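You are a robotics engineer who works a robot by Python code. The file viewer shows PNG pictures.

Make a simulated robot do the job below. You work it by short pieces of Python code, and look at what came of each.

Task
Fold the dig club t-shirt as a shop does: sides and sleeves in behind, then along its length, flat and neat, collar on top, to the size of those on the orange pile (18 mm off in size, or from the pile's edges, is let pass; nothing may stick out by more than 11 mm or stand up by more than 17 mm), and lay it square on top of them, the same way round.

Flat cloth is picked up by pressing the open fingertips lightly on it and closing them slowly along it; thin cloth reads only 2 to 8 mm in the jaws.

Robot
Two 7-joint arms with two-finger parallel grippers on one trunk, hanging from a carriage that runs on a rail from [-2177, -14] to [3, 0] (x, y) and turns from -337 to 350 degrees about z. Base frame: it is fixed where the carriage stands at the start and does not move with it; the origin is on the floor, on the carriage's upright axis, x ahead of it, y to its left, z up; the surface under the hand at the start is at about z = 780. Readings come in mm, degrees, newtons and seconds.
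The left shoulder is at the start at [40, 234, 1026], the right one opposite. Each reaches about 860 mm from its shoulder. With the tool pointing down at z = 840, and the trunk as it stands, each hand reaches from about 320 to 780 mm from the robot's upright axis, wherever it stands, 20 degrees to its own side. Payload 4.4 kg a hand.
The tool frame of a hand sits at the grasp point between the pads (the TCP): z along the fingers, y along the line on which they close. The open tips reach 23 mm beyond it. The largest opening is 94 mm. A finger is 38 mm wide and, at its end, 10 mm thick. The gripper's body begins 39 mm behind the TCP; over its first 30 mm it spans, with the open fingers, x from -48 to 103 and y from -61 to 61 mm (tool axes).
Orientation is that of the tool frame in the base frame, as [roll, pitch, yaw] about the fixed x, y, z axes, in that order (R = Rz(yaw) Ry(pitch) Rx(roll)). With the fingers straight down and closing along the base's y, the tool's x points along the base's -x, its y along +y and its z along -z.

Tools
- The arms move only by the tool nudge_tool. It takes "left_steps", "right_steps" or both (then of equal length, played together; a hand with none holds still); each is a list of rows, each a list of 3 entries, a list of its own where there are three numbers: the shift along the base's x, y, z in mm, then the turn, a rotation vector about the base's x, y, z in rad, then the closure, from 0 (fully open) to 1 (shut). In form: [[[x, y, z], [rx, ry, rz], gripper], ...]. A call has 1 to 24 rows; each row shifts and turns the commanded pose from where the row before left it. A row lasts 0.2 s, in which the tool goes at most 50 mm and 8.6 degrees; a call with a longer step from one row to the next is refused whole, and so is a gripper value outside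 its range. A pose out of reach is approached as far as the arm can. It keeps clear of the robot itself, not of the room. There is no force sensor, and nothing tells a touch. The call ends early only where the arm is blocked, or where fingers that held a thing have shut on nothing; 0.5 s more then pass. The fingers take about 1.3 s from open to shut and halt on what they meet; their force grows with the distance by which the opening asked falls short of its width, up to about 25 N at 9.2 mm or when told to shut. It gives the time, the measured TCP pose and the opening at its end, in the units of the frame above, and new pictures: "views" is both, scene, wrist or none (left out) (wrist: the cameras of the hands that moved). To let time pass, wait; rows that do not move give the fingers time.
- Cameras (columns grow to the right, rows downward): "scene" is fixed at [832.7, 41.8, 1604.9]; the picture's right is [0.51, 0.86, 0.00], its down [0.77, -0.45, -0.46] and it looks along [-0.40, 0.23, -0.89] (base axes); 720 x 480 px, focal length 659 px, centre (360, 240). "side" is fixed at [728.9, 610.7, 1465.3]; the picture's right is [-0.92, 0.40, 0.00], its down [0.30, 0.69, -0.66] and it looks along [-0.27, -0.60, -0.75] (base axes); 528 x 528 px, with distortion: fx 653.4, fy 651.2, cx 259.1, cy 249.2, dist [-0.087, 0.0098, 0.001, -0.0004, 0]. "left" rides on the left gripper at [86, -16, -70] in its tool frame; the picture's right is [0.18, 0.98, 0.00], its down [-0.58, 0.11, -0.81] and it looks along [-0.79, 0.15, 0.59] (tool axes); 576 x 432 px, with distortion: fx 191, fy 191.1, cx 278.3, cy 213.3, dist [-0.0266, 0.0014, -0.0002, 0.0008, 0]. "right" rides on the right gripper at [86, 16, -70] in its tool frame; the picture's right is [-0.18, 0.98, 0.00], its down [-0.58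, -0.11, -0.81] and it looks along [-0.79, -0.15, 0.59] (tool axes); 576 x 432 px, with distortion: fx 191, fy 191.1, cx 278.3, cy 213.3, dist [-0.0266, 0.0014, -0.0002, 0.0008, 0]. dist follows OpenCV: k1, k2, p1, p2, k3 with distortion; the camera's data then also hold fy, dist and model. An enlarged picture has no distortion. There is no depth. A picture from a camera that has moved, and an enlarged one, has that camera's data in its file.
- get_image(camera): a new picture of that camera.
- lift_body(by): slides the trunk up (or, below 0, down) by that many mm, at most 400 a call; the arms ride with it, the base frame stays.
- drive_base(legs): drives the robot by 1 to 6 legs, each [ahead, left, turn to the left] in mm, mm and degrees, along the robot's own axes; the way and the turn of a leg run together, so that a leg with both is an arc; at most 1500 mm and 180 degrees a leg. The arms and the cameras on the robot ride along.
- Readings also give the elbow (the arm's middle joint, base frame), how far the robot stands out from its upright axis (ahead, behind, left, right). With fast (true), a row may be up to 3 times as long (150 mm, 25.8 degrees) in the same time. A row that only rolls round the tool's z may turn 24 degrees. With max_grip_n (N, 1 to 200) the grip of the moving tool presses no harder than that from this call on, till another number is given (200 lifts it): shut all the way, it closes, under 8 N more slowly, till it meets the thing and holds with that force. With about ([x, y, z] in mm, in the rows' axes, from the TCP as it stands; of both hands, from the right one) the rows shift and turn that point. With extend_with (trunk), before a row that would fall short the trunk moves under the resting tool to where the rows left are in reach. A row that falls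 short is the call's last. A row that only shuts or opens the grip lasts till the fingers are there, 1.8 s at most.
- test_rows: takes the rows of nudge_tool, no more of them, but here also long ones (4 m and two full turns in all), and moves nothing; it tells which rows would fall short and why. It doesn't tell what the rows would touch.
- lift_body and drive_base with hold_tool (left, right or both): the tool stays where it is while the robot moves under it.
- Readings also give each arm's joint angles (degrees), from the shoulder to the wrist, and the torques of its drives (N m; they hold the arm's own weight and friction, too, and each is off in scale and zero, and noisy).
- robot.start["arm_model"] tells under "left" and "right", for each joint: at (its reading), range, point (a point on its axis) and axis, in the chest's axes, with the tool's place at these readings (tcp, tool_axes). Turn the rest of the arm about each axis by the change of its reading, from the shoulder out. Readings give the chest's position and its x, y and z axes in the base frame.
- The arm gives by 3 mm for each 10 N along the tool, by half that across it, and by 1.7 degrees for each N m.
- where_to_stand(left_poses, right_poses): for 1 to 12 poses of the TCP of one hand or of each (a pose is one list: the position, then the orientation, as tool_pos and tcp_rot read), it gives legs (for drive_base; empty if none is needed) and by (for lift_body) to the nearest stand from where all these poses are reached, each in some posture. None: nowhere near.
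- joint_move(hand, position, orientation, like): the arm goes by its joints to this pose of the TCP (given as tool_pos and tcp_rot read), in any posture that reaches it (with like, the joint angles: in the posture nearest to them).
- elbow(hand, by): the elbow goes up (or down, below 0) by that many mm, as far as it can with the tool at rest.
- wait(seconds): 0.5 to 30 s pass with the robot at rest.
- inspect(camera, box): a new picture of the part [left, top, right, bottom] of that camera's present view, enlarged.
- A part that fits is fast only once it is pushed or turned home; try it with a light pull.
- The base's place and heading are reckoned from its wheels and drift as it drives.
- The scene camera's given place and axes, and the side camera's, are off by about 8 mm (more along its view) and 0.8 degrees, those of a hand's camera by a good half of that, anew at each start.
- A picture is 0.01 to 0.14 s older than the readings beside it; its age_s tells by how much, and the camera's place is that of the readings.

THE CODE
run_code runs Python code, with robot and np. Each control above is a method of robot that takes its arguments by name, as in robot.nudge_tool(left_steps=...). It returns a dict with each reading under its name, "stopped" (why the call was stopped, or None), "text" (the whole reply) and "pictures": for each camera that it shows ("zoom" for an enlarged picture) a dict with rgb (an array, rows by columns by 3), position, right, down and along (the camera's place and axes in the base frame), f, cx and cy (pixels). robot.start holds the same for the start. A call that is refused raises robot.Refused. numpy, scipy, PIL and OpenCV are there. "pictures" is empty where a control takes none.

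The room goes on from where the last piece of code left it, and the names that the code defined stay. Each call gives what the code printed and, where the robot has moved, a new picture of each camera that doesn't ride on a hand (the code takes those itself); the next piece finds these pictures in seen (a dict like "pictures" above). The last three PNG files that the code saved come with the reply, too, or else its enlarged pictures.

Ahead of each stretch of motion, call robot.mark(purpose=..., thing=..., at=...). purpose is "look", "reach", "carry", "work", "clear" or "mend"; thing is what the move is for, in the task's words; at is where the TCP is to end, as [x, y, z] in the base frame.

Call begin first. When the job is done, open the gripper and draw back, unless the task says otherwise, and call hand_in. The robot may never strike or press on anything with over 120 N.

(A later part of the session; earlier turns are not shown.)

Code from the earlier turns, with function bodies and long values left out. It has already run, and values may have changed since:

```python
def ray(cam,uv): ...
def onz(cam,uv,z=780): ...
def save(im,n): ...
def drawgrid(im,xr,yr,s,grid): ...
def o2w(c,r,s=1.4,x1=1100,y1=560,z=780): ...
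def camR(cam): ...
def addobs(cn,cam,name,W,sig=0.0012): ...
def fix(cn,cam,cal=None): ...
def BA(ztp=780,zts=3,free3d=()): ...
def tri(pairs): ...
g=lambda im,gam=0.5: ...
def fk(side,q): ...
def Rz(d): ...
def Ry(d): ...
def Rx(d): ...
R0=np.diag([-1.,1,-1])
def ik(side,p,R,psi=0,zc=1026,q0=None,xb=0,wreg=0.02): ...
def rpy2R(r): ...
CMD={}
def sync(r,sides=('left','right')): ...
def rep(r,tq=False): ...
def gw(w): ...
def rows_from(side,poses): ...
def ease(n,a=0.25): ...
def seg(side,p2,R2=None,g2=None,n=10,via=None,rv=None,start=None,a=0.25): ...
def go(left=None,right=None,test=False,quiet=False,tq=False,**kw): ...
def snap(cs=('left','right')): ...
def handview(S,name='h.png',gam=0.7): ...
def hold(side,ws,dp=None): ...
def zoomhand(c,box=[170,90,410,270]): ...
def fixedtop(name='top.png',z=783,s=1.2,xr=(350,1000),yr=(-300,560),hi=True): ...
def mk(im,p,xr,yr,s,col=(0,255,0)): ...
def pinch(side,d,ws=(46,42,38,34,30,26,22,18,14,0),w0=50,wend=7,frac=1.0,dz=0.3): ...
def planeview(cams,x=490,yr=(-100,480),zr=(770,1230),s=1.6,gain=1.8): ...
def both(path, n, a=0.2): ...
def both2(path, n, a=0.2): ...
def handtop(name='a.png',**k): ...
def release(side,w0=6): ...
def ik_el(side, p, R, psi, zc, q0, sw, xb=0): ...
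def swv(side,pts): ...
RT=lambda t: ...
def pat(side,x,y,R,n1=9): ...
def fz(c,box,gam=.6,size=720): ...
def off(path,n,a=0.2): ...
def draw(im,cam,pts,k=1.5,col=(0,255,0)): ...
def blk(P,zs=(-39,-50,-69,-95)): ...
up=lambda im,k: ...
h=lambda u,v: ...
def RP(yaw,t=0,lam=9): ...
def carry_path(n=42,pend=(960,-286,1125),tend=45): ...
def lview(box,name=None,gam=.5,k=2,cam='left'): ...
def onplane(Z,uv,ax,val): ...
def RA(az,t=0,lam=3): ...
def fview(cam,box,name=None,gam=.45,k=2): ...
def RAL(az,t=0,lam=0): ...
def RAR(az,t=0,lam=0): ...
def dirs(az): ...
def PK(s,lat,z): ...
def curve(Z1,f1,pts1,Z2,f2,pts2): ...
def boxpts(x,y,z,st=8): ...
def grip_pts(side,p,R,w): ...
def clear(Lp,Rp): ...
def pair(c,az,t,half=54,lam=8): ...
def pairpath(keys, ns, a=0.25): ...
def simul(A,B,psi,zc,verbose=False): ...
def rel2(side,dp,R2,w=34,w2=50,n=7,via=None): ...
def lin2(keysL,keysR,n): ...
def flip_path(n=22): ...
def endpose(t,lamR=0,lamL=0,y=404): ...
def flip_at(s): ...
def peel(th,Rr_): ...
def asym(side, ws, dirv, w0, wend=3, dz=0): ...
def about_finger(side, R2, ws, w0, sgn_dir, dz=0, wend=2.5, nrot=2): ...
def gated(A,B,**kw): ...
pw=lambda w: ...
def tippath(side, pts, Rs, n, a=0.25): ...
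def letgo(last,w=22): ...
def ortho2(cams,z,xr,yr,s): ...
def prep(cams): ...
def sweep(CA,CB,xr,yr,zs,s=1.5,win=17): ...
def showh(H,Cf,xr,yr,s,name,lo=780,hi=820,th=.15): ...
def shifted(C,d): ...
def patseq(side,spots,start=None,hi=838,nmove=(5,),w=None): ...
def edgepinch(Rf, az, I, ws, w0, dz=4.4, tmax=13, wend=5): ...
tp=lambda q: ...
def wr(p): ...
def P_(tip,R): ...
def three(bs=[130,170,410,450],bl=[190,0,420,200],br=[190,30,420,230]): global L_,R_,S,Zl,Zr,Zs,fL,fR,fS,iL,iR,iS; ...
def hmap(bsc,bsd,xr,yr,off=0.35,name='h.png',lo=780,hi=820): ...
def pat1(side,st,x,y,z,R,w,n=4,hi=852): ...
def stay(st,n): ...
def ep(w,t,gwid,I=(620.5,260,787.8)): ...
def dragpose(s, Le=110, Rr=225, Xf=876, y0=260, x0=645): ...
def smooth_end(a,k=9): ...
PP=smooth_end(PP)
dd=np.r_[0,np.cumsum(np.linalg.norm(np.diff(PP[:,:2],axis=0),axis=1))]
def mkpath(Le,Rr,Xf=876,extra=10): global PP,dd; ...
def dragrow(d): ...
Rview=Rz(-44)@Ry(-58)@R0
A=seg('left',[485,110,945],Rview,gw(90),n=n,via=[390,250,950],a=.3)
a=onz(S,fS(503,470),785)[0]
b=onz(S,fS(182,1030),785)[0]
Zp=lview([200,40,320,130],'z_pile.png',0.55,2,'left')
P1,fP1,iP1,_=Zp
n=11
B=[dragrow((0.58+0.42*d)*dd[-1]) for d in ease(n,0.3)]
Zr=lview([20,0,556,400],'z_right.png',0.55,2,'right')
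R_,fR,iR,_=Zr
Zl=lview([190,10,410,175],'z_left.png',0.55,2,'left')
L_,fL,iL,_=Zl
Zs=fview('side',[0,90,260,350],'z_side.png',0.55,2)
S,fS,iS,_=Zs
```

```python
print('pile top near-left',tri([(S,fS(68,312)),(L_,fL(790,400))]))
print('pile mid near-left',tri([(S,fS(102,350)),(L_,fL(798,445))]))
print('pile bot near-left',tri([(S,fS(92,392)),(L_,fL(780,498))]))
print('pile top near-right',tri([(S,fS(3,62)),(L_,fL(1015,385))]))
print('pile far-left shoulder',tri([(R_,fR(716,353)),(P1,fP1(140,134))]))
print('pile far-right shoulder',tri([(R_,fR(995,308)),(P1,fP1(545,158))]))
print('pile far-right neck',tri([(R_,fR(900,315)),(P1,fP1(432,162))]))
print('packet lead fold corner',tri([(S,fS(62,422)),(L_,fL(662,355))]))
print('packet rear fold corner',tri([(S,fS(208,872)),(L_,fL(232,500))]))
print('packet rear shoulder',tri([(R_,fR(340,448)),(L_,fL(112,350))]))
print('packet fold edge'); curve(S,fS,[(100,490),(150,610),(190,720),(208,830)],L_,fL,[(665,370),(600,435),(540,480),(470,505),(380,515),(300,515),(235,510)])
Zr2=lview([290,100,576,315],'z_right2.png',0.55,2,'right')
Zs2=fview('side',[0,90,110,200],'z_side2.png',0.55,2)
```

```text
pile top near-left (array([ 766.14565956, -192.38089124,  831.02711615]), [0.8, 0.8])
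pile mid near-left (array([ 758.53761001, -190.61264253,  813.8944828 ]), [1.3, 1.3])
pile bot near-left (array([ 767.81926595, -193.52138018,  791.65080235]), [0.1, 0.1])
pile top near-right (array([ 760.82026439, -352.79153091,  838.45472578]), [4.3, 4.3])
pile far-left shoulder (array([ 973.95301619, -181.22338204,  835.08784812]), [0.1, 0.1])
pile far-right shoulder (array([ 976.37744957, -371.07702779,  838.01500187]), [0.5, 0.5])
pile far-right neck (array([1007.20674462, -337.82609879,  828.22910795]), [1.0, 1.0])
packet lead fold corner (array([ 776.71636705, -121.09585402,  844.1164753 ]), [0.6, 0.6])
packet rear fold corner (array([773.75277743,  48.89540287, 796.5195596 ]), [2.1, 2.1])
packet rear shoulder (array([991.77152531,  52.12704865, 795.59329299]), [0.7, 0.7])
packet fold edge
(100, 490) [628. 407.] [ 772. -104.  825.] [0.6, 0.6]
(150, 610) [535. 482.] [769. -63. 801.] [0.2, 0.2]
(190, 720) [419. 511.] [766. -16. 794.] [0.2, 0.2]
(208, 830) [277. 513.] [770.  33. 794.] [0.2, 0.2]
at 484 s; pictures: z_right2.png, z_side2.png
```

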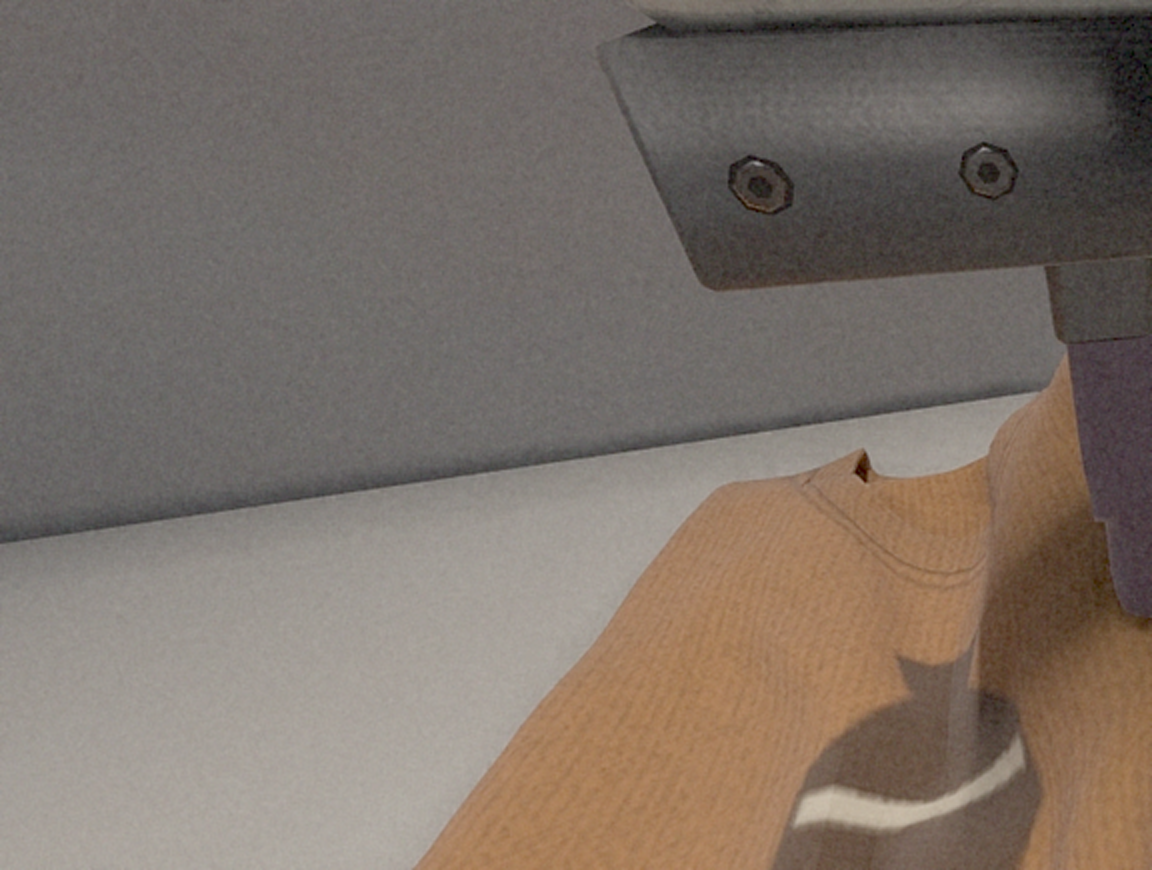

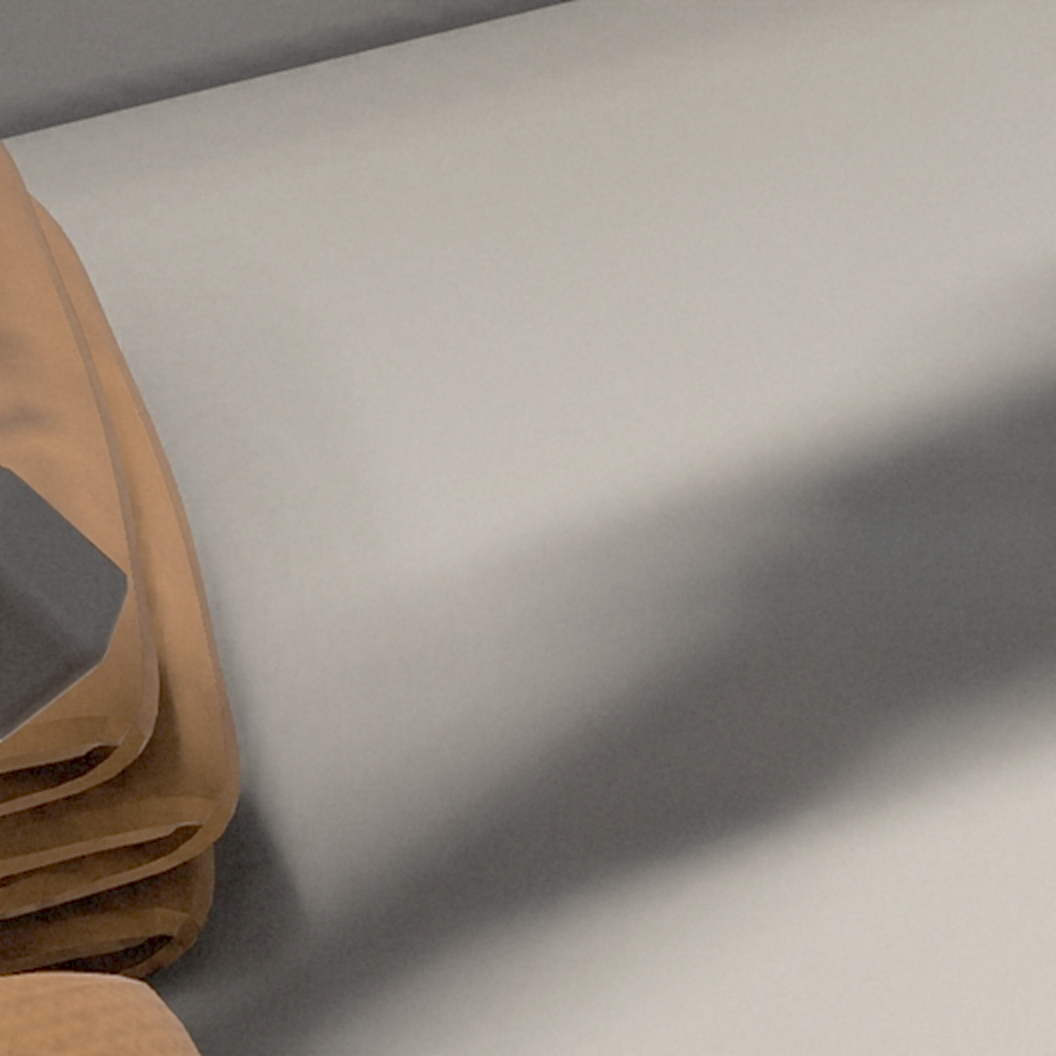

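```python
Rc=lambda t=3,lam=5,th=90: Ry(-lam)@RAL(180-th,t)
B=tippath('right',[(874,-120,870),(872,-152,885)],[Rc(4,5,89.6),Rc(5,5)],7)
robot.mark(purpose='carry',thing='folded dig club t-shirt onto the orange pile',at=[869,-347,872])
r=gated(None,B)
Zr=lview([20,0,556,400],'z_right.png',0.55,2,'right'); R_,fR,iR,_=Zr
Zl=lview([200,20,370,148],'z_left.png',0.55,2,'left'); L_,fL,iL,_=Zl
Zs=fview('side',[0,90,220,310],'z_side.png',0.55,2); S,fS,iS,_=Zs
```

```text
max step [(np.float64(12.2), np.float64(0.4))]
every row is in reach
t 485.7 stopped None base [0.1, 4.1, 51.2] chest [-0.1, 0.0, 1053.9] out [480.0, 90.0, 300.0, 820.0]
  left [485.4 110.7 945.5] err [0.4 0.7 0.5] rerr [-0.1 -0.1 -0.1] w 89.9 q [78, -8, -81, 89, 78, -42, -1] elb [132.0, 405.0, 980.0]
  right [ 870.2 -154.   907.8] err [ 0.2  0.  -0. ] rerr [-0.2 -0.   0.2] w 6.6 q [111, 80, -115, 55, 98, -82, 24] elb [548.0, -275.0, 1074.0]
at 486 s; pictures: scene, side, z_right.png, z_left.png, z_side.png
```

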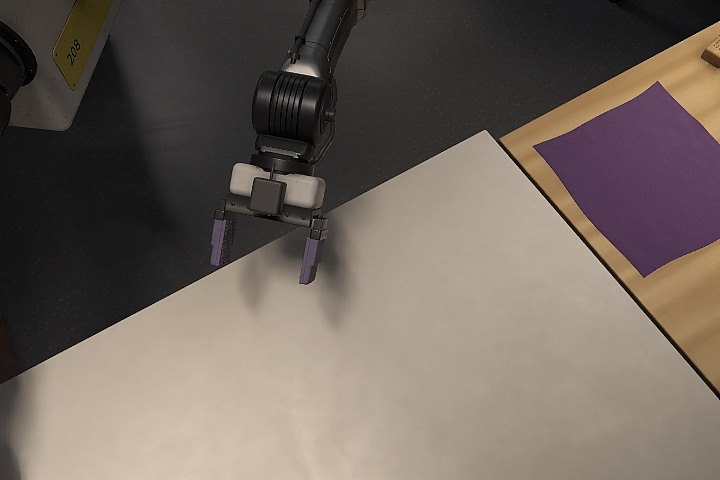

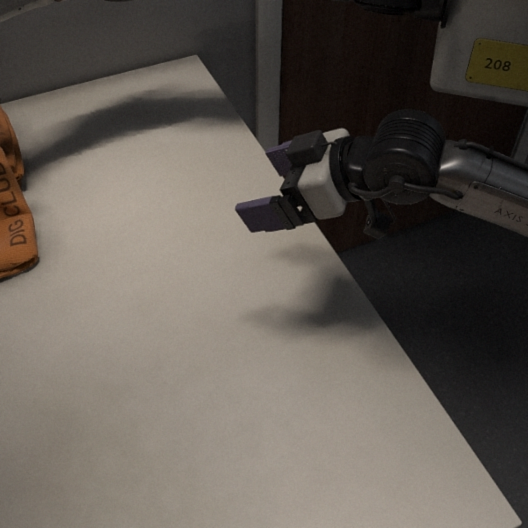

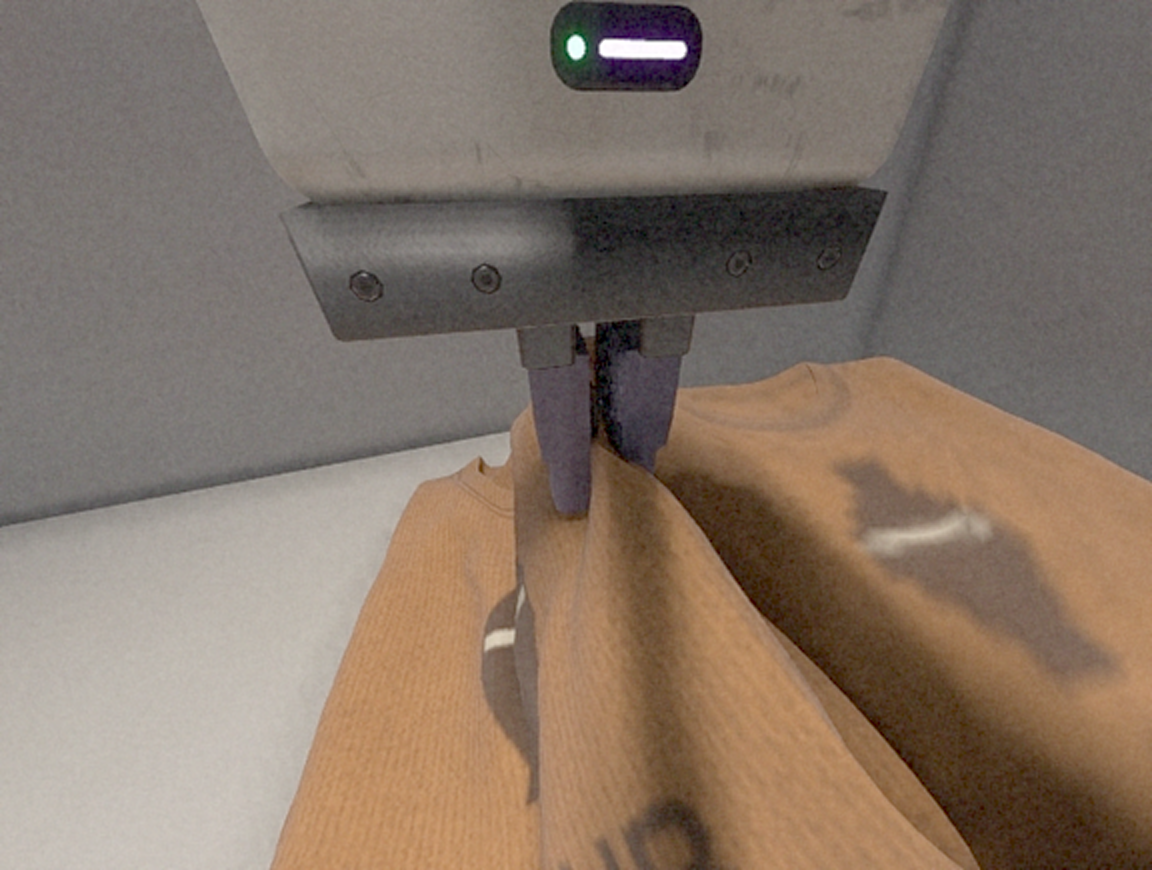

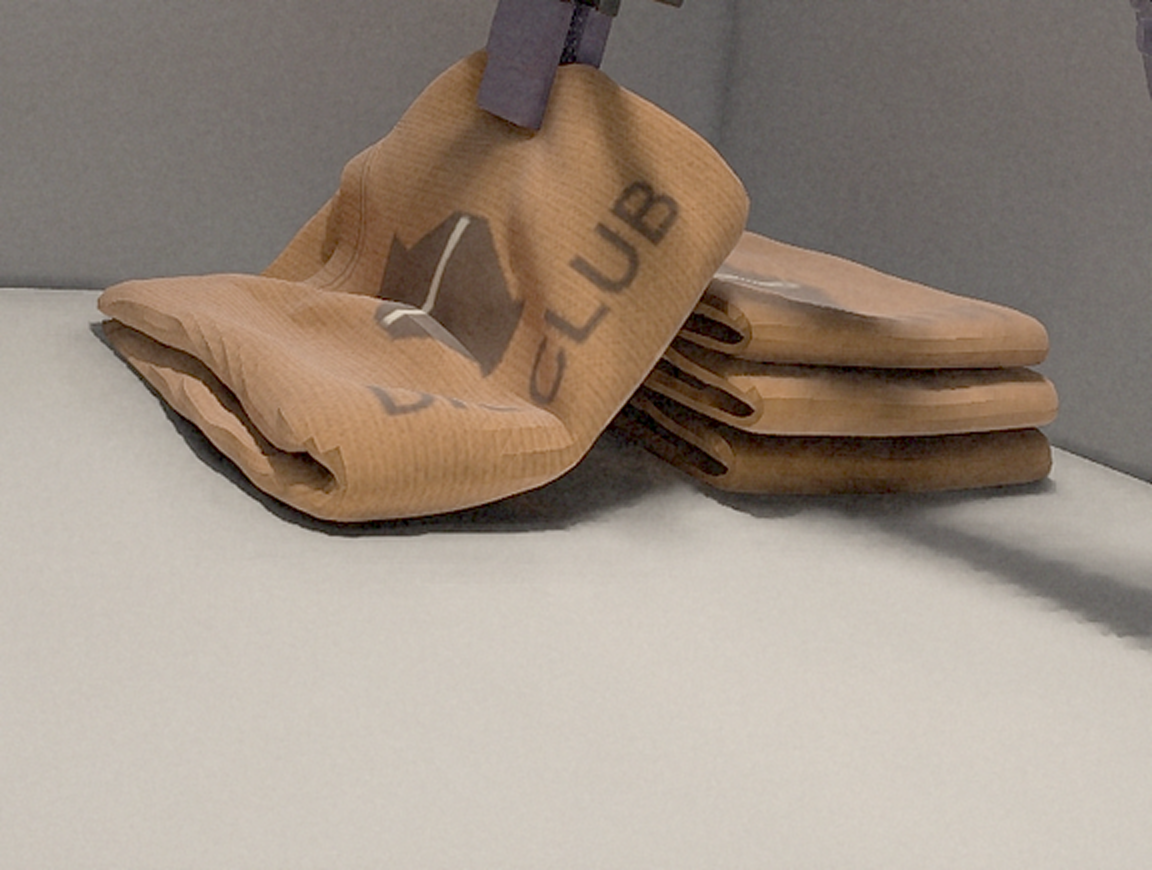

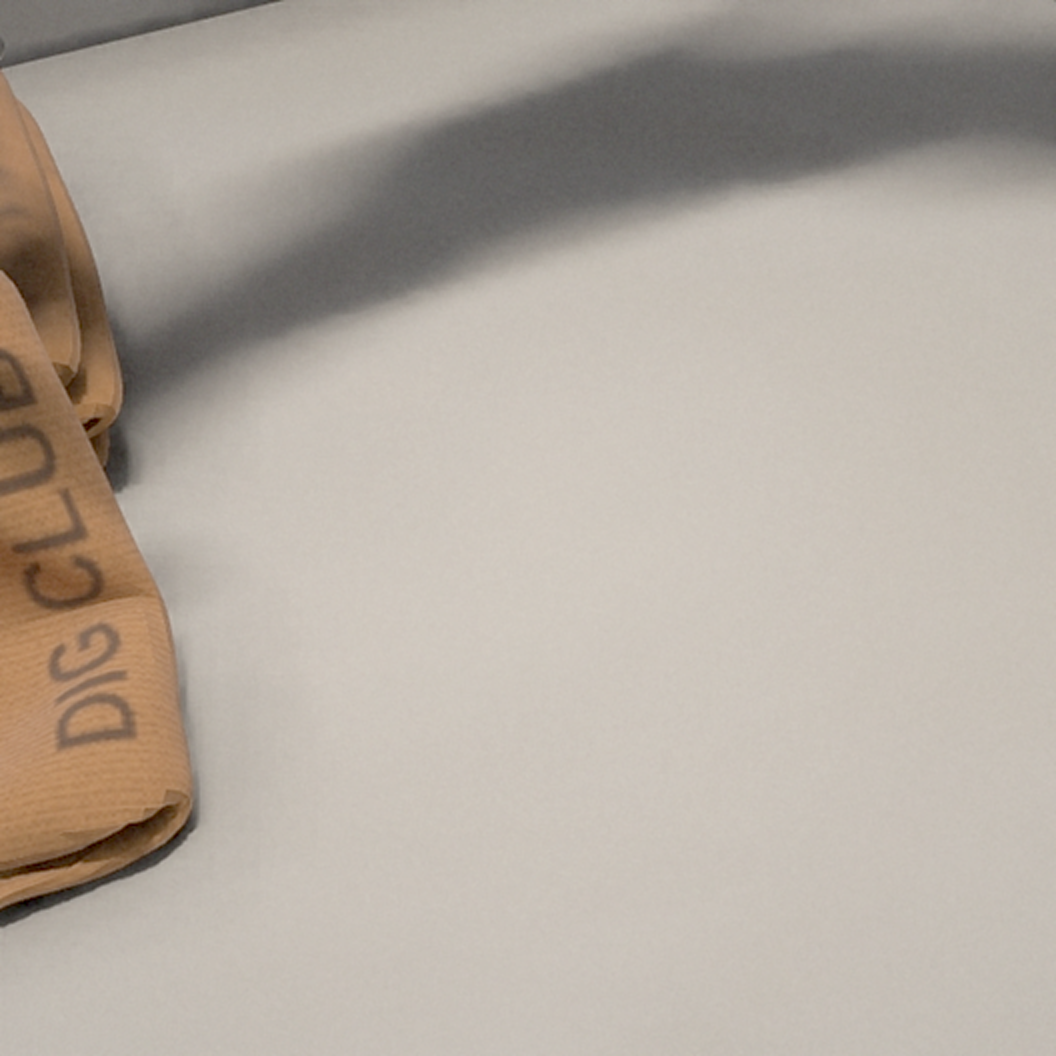

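```python
B=tippath('right',[(871,-205,890),(871,-270,886)],[Rc(5,5.5),Rc(4,6)],10)
r=gated(None,B)
Zr=lview([20,0,556,400],'z_right.png',0.55,2,'right'); R_,fR,iR,_=Zr
Zl=lview([190,20,340,133],'z_left.png',0.55,2,'left'); L_,fL,iL,_=Zl
Zs=fview('side',[0,70,180,250],'z_side.png',0.55,2); S,fS,iS,_=Zs
```

```text
max step [(np.float64(14.5), np.float64(0.2))]
every row is in reach
t 488.6 stopped None base [0.1, 4.1, 51.2] chest [-0.1, 0.1, 1053.9] out [480.0, 90.0, 300.0, 900.0]
  left [485.3 110.8 945.5] err [0.3 0.8 0.5] rerr [-0.1 -0.1 -0.1] w 89.9 q [78, -8, -81, 89, 78, -42, -1] elb [132.0, 405.0, 980.0]
  right [ 868.6 -271.3  908.4] err [-0.   0.3 -0.4] rerr [0.4 0.2 0.1] w 6.6 q [112, 88, -111, 47, 93, -85, 10] elb [527.0, -314.0, 1060.0]
at 489 s; pictures: scene, side, z_right.png, z_left.png, z_side.png
```

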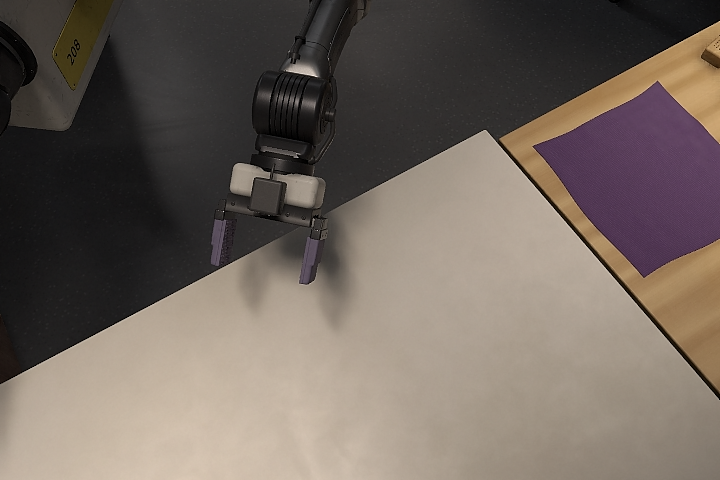

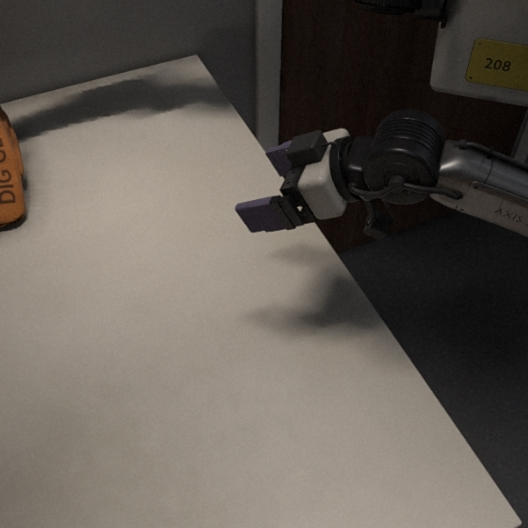

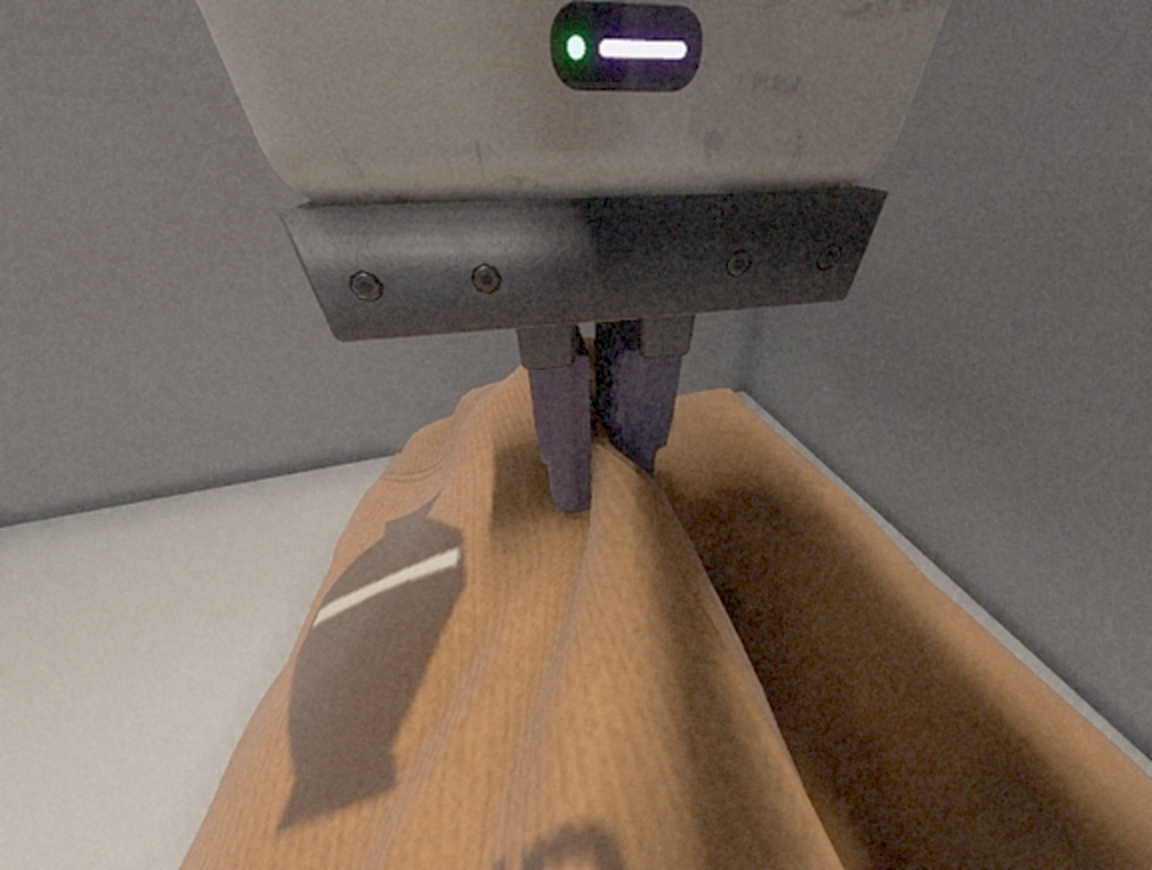

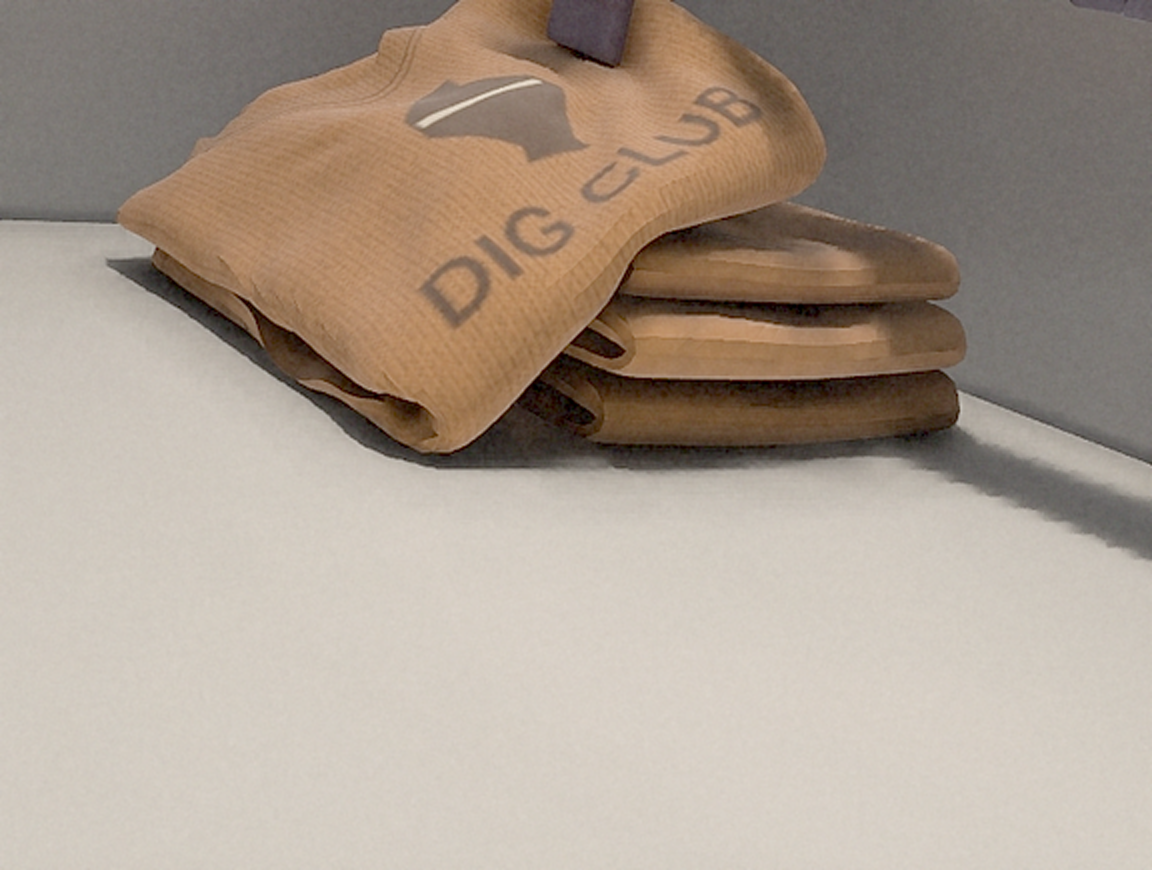

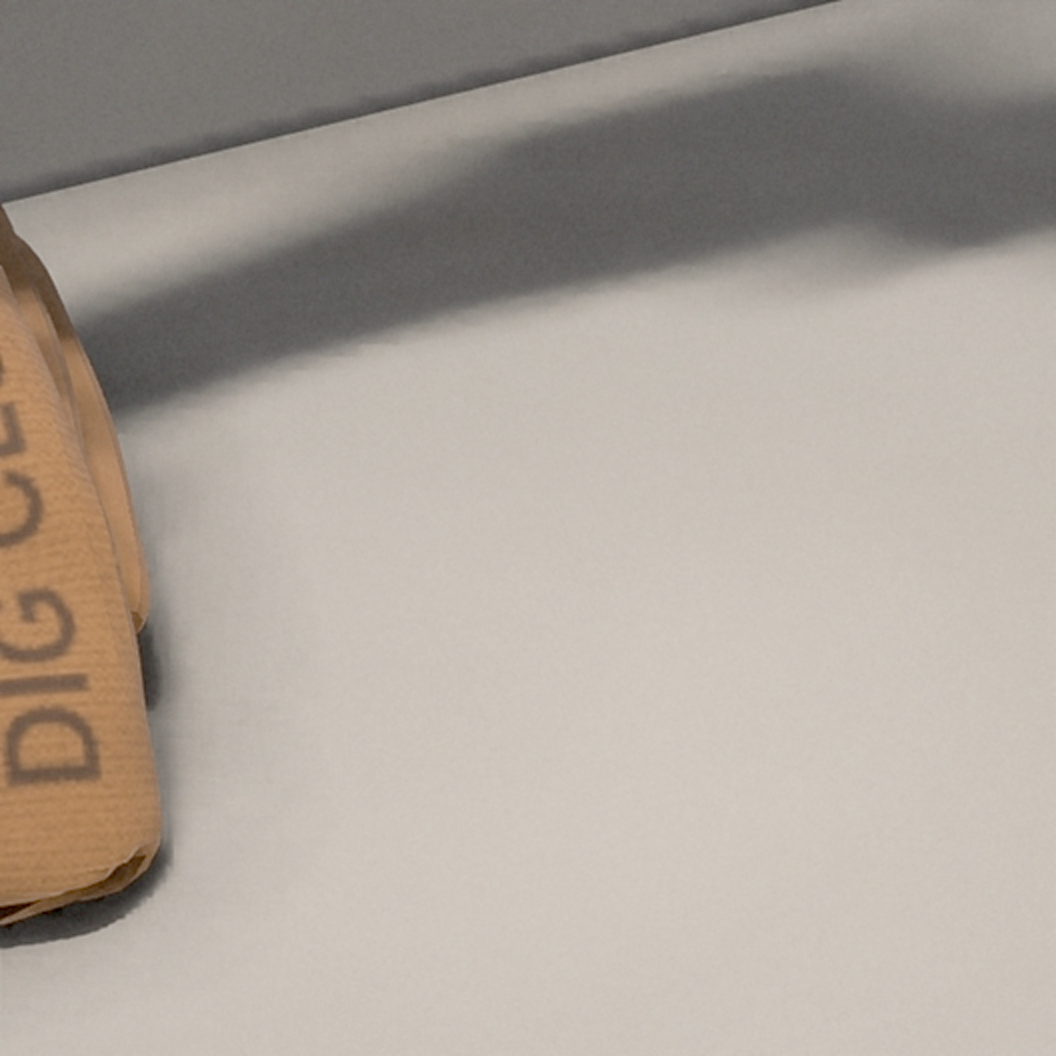

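```python
print(R_['position'])
for uv in [(737,394),(800,458),(925,580),(1040,680),(1150,776)]: print('pile right edge',onz(R_,fR(*uv),833)[0].round(),onz(R_,fR(*uv),828)[0].round())
for uv in [(746,393),(900,535),(1150,762)]: print('wall',onz(R_,fR(*uv),779.5)[0].round())
for uv in [(0,526),(200,492),(390,457)]: print('back wall',onz(R_,fR(*uv),779.5)[0].round())
print('packet rear fold corner',tri([(S,fS(155,855)),(L_,fL(442,425))]))
curve(S,fS,[(10,290),(70,420),(110,540),(140,660),(158,780)],L_,fL,[(826,160),(780,185),(700,205),(650,228),(600,280),(520,360),(455,435)])
print('pile near-right by left',[ (lambda d:(L_['position']+d*(761-L_['position'][0])/d[0]).round())(ray(L_,fL(*uv))[0]) for uv in [(960,278),(966,340),(959,405)]])
```

```text
[ 774.94031148 -259.97266537  969.97176146]
pile right edge [ 978. -382.  833.] [ 986. -386.  828.]
pile right edge [ 909. -380.  833.] [ 914. -385.  828.]
pile right edge [ 838. -380.  833.] [ 840. -385.  828.]
pile right edge [ 805. -384.  833.] [ 806. -388.  828.]
pile right edge [ 784. -386.  833.] [ 784. -390.  828.]
wall [1056. -438.  780.]
wall [ 888. -438.  780.]
wall [ 790. -439.  780.]
back wall [1058.  181.  780.]
back wall [1055.   36.  780.]
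back wall [1056. -113.  780.]
packet rear fold corner (array([ 773.63117196, -132.63359462,  788.82037951]), [1.6, 1.6])
(10, 290) [796. 176.] [ 766. -274.  862.] [0.0, 0.0]
(70, 420) [711. 202.] [ 761. -226.  853.] [0.1, 0.1]
(110, 540) [636. 243.] [ 760. -191.  840.] [0.2, 0.2]
(140, 660) [566. 314.] [ 763. -167.  820.] [0.0, 0.0]
(158, 780) [492. 392.] [ 768. -146.  799.] [0.2, 0.2]
pile near-right by left [array([ 761., -367.,  832.]), array([ 761., -372.,  812.]), array([ 761., -369.,  791.])]
at 489 s; pictures: none, as the robot has not moved
```

```python
B=tippath('right',[(871,-305,876),(871,-338,858)],[Rc(2,6),Rc(0,6)],8)
simul([(*CMD['left'],1)],[B[-1]],51.2,1053,True)
r=gated(None,B)
Zr=lview([20,0,556,400],'z_right.png',0.55,2,'right'); R_,fR,iR,_=Zr
Zl=lview([190,30,320,128],'z_left.png',0.55,2,'left'); L_,fL,iL,_=Zl
Zs=fview('side',[0,70,150,220],'z_side.png',0.55,2); S,fS,iS,_=Zs
```

```text
0 [485. 110. 945.] [ 78  -8 -81  89  78 -42   0] 0.0 [133. 405. 979.] | [ 869. -338.  881.] [ 109   88 -113   39   94  -81    2] 0.0 [ 526. -316. 1054.]
max step [(np.float64(11.0), np.float64(0.6))]
every row is in reach
t 490.9 stopped None base [0.1, 4.1, 51.2] chest [0.1, 0.1, 1054.0] out [480.0, 90.0, 300.0, 940.0]
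  left [485.5 110.9 945.6] err [0.5 0.9 0.6] rerr [-0.  -0.1 -0.1] w 89.9 q [78, -8, -81, 89, 78, -42, -1] elb [132.0, 405.0, 980.0]
  right [ 868.5 -336.9  881. ] err [-0.1  1.1  0.1] rerr [ 0.3 -0.2  0.2] w 6.7 q [107, 88, -112, 39, 94, -81, 2] elb [525.0, -317.0, 1055.0]
at 491 s; pictures: scene, side, z_right.png, z_left.png, z_side.png
```

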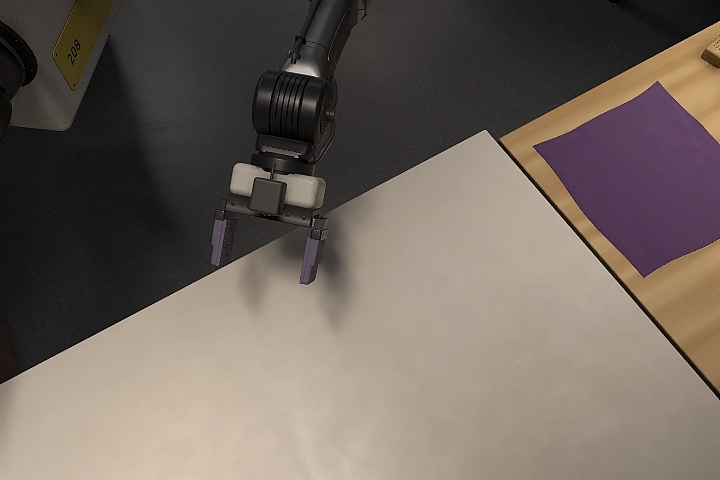

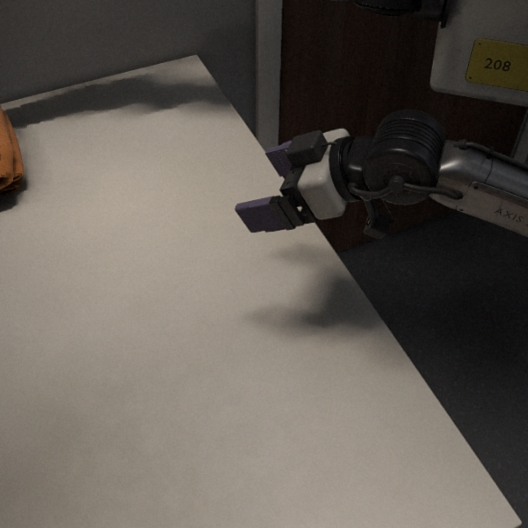

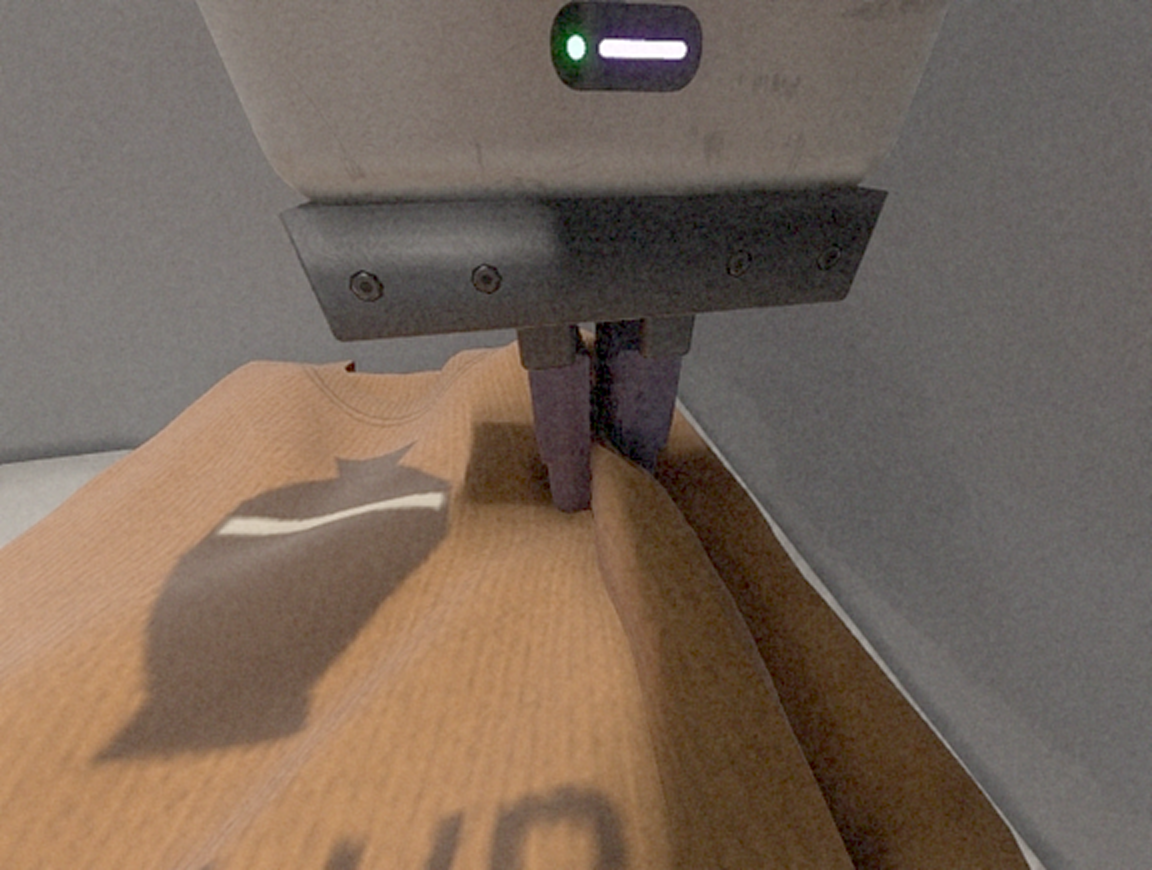

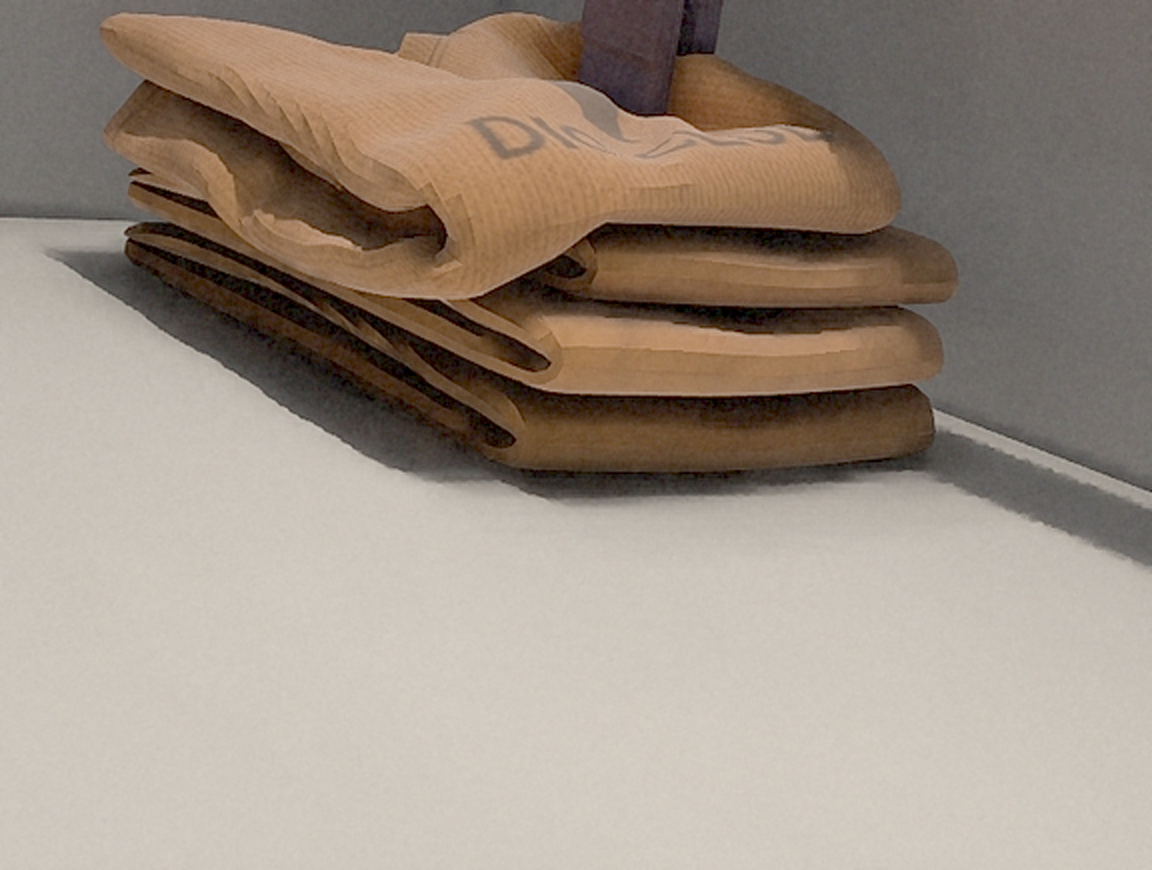

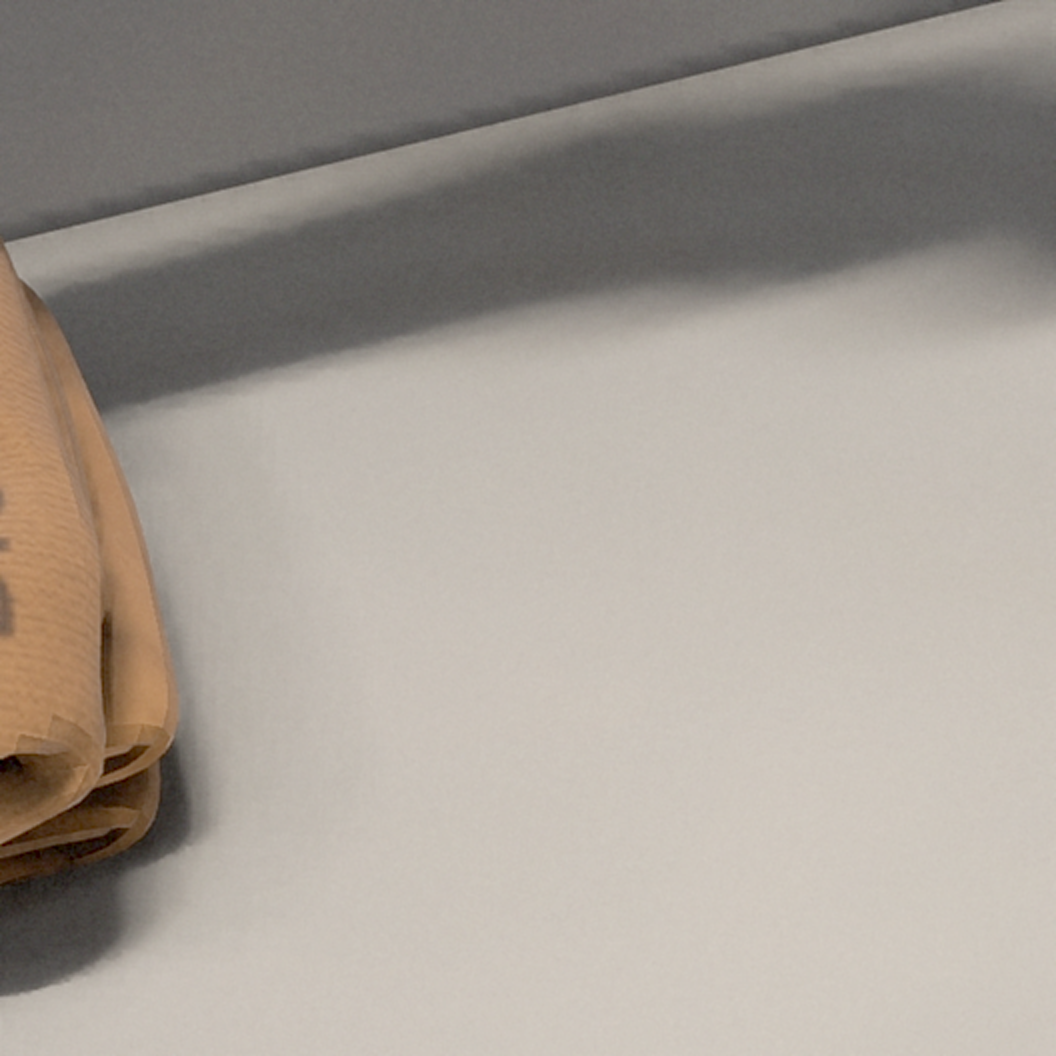

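```python
for uv in [(680,405),(745,490),(810,585),(910,710),(1010,835)]: print('pile right edge',onz(R_,fR(*uv),833)[0].round())
for uv in [(680,398),(810,570),(1040,865)]: print('wall',onz(R_,fR(*uv),779.5)[0].round())
def onx(cam,uv,x):
    d=ray(cam,uv)[0]; return (cam['position']+d*(x-cam['position'][0])/d[0]).round(1)
print('pile near-right by left',[onx(L_,fL(*uv),761) for uv in [(958,272),(943,355),(934,425)]])
print('pile near-left by left',[onx(L_,fL(*uv),x) for uv,x in [((597,262),766),((562,357),758.5),((522,432),767.8)]])
print('packet rear fold corner',tri([(S,fS(100,760)),(L_,fL(465,245))]))
print('packet lead fold corner',onx(L_,fL(900,200),762))
print('rear shoulder',tri([(R_,fR(245,365)),(L_,fL(101,32))]))
Zl2=lview([190,30,320,128],'z_left2.png',0.45,2,'left')
Zr2=lview([20,0,200,240],'z_right2.png',0.4,2,'right')
```

```text
pile right edge [ 944. -397.  833.]
pile right edge [ 875. -398.  833.]
pile right edge [ 833. -396.  833.]
pile right edge [ 801. -398.  833.]
pile right edge [ 780. -399.  833.]
wall [1038. -440.  780.]
wall [ 869. -438.  780.]
wall [ 778. -439.  780.]
pile near-right by left [array([ 761. , -380.8,  834.2]), array([ 761. , -373.3,  810.3]), array([ 761. , -369.3,  790.9])]
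pile near-left by left [array([ 766. , -212.9,  833.7]), array([ 758.5, -194.9,  812.8]), array([ 767.8, -192.2,  793. ])]
packet rear fold corner (array([ 772.69852408, -166.73049846,  834.52425989]), [1.6, 1.6])
packet lead fold corner [ 762.  -348.6  854.4]
rear shoulder (array([ 989.49523699, -168.86586159,  859.07264018]), [2.6, 2.6])
at 491 s; pictures: z_left2.png, z_right2.png
```

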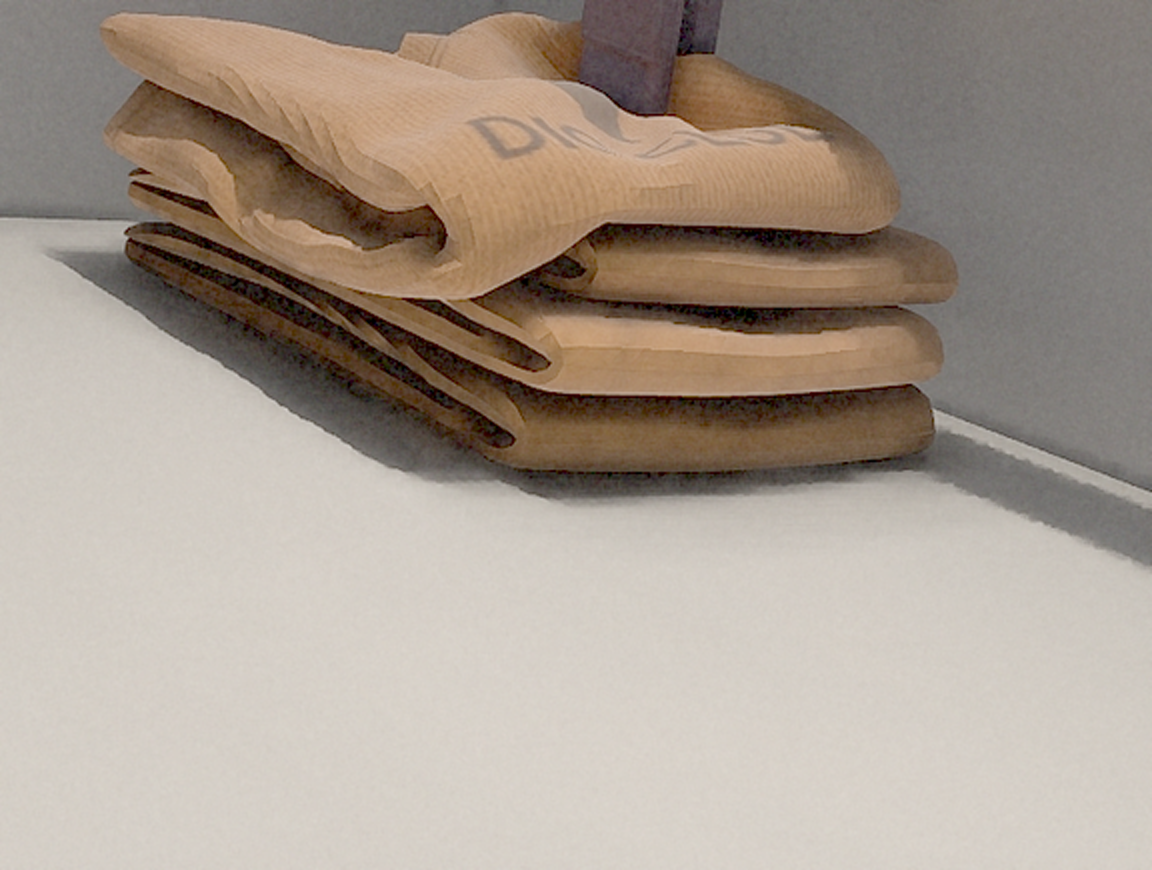

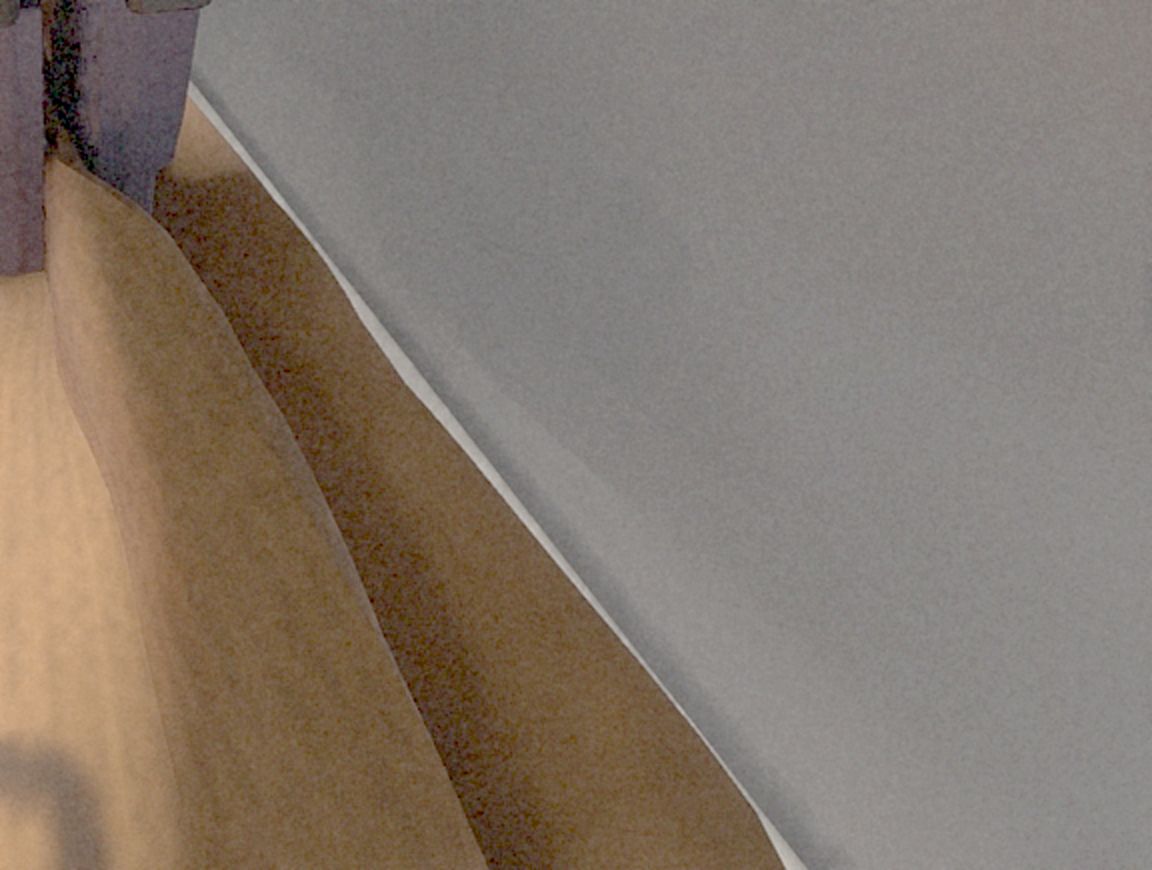

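```python
print('before R',[onx(P1,fP1(*uv),761)[1] for uv in [(1010,320),(1023,405),(1015,480)]],'L',[onx(P1,fP1(*uv),x)[1] for uv,x in [((587,305),766),((603,408),758.5),((566,495),767.8)]])
Zp2=lview([200,40,320,130],'z_pile2.png',0.55,2,'left'); P2,fP2,iP2,im2=Zp2
im1=Zp[3]
save(np.dstack([im1[...,0],im2[...,1],im2[...,2]//1]).astype(np.uint8),'ov.png')
save(((im1.astype(np.float32)+im2)/2).astype(np.uint8),'ov2.png')
```

```text
before R [np.float64(-364.3), np.float64(-372.0), np.float64(-368.9)] L [np.float64(-191.7), np.float64(-193.2), np.float64(-193.0)]
at 491 s; pictures: z_pile2.png, ov.png, ov2.png
```

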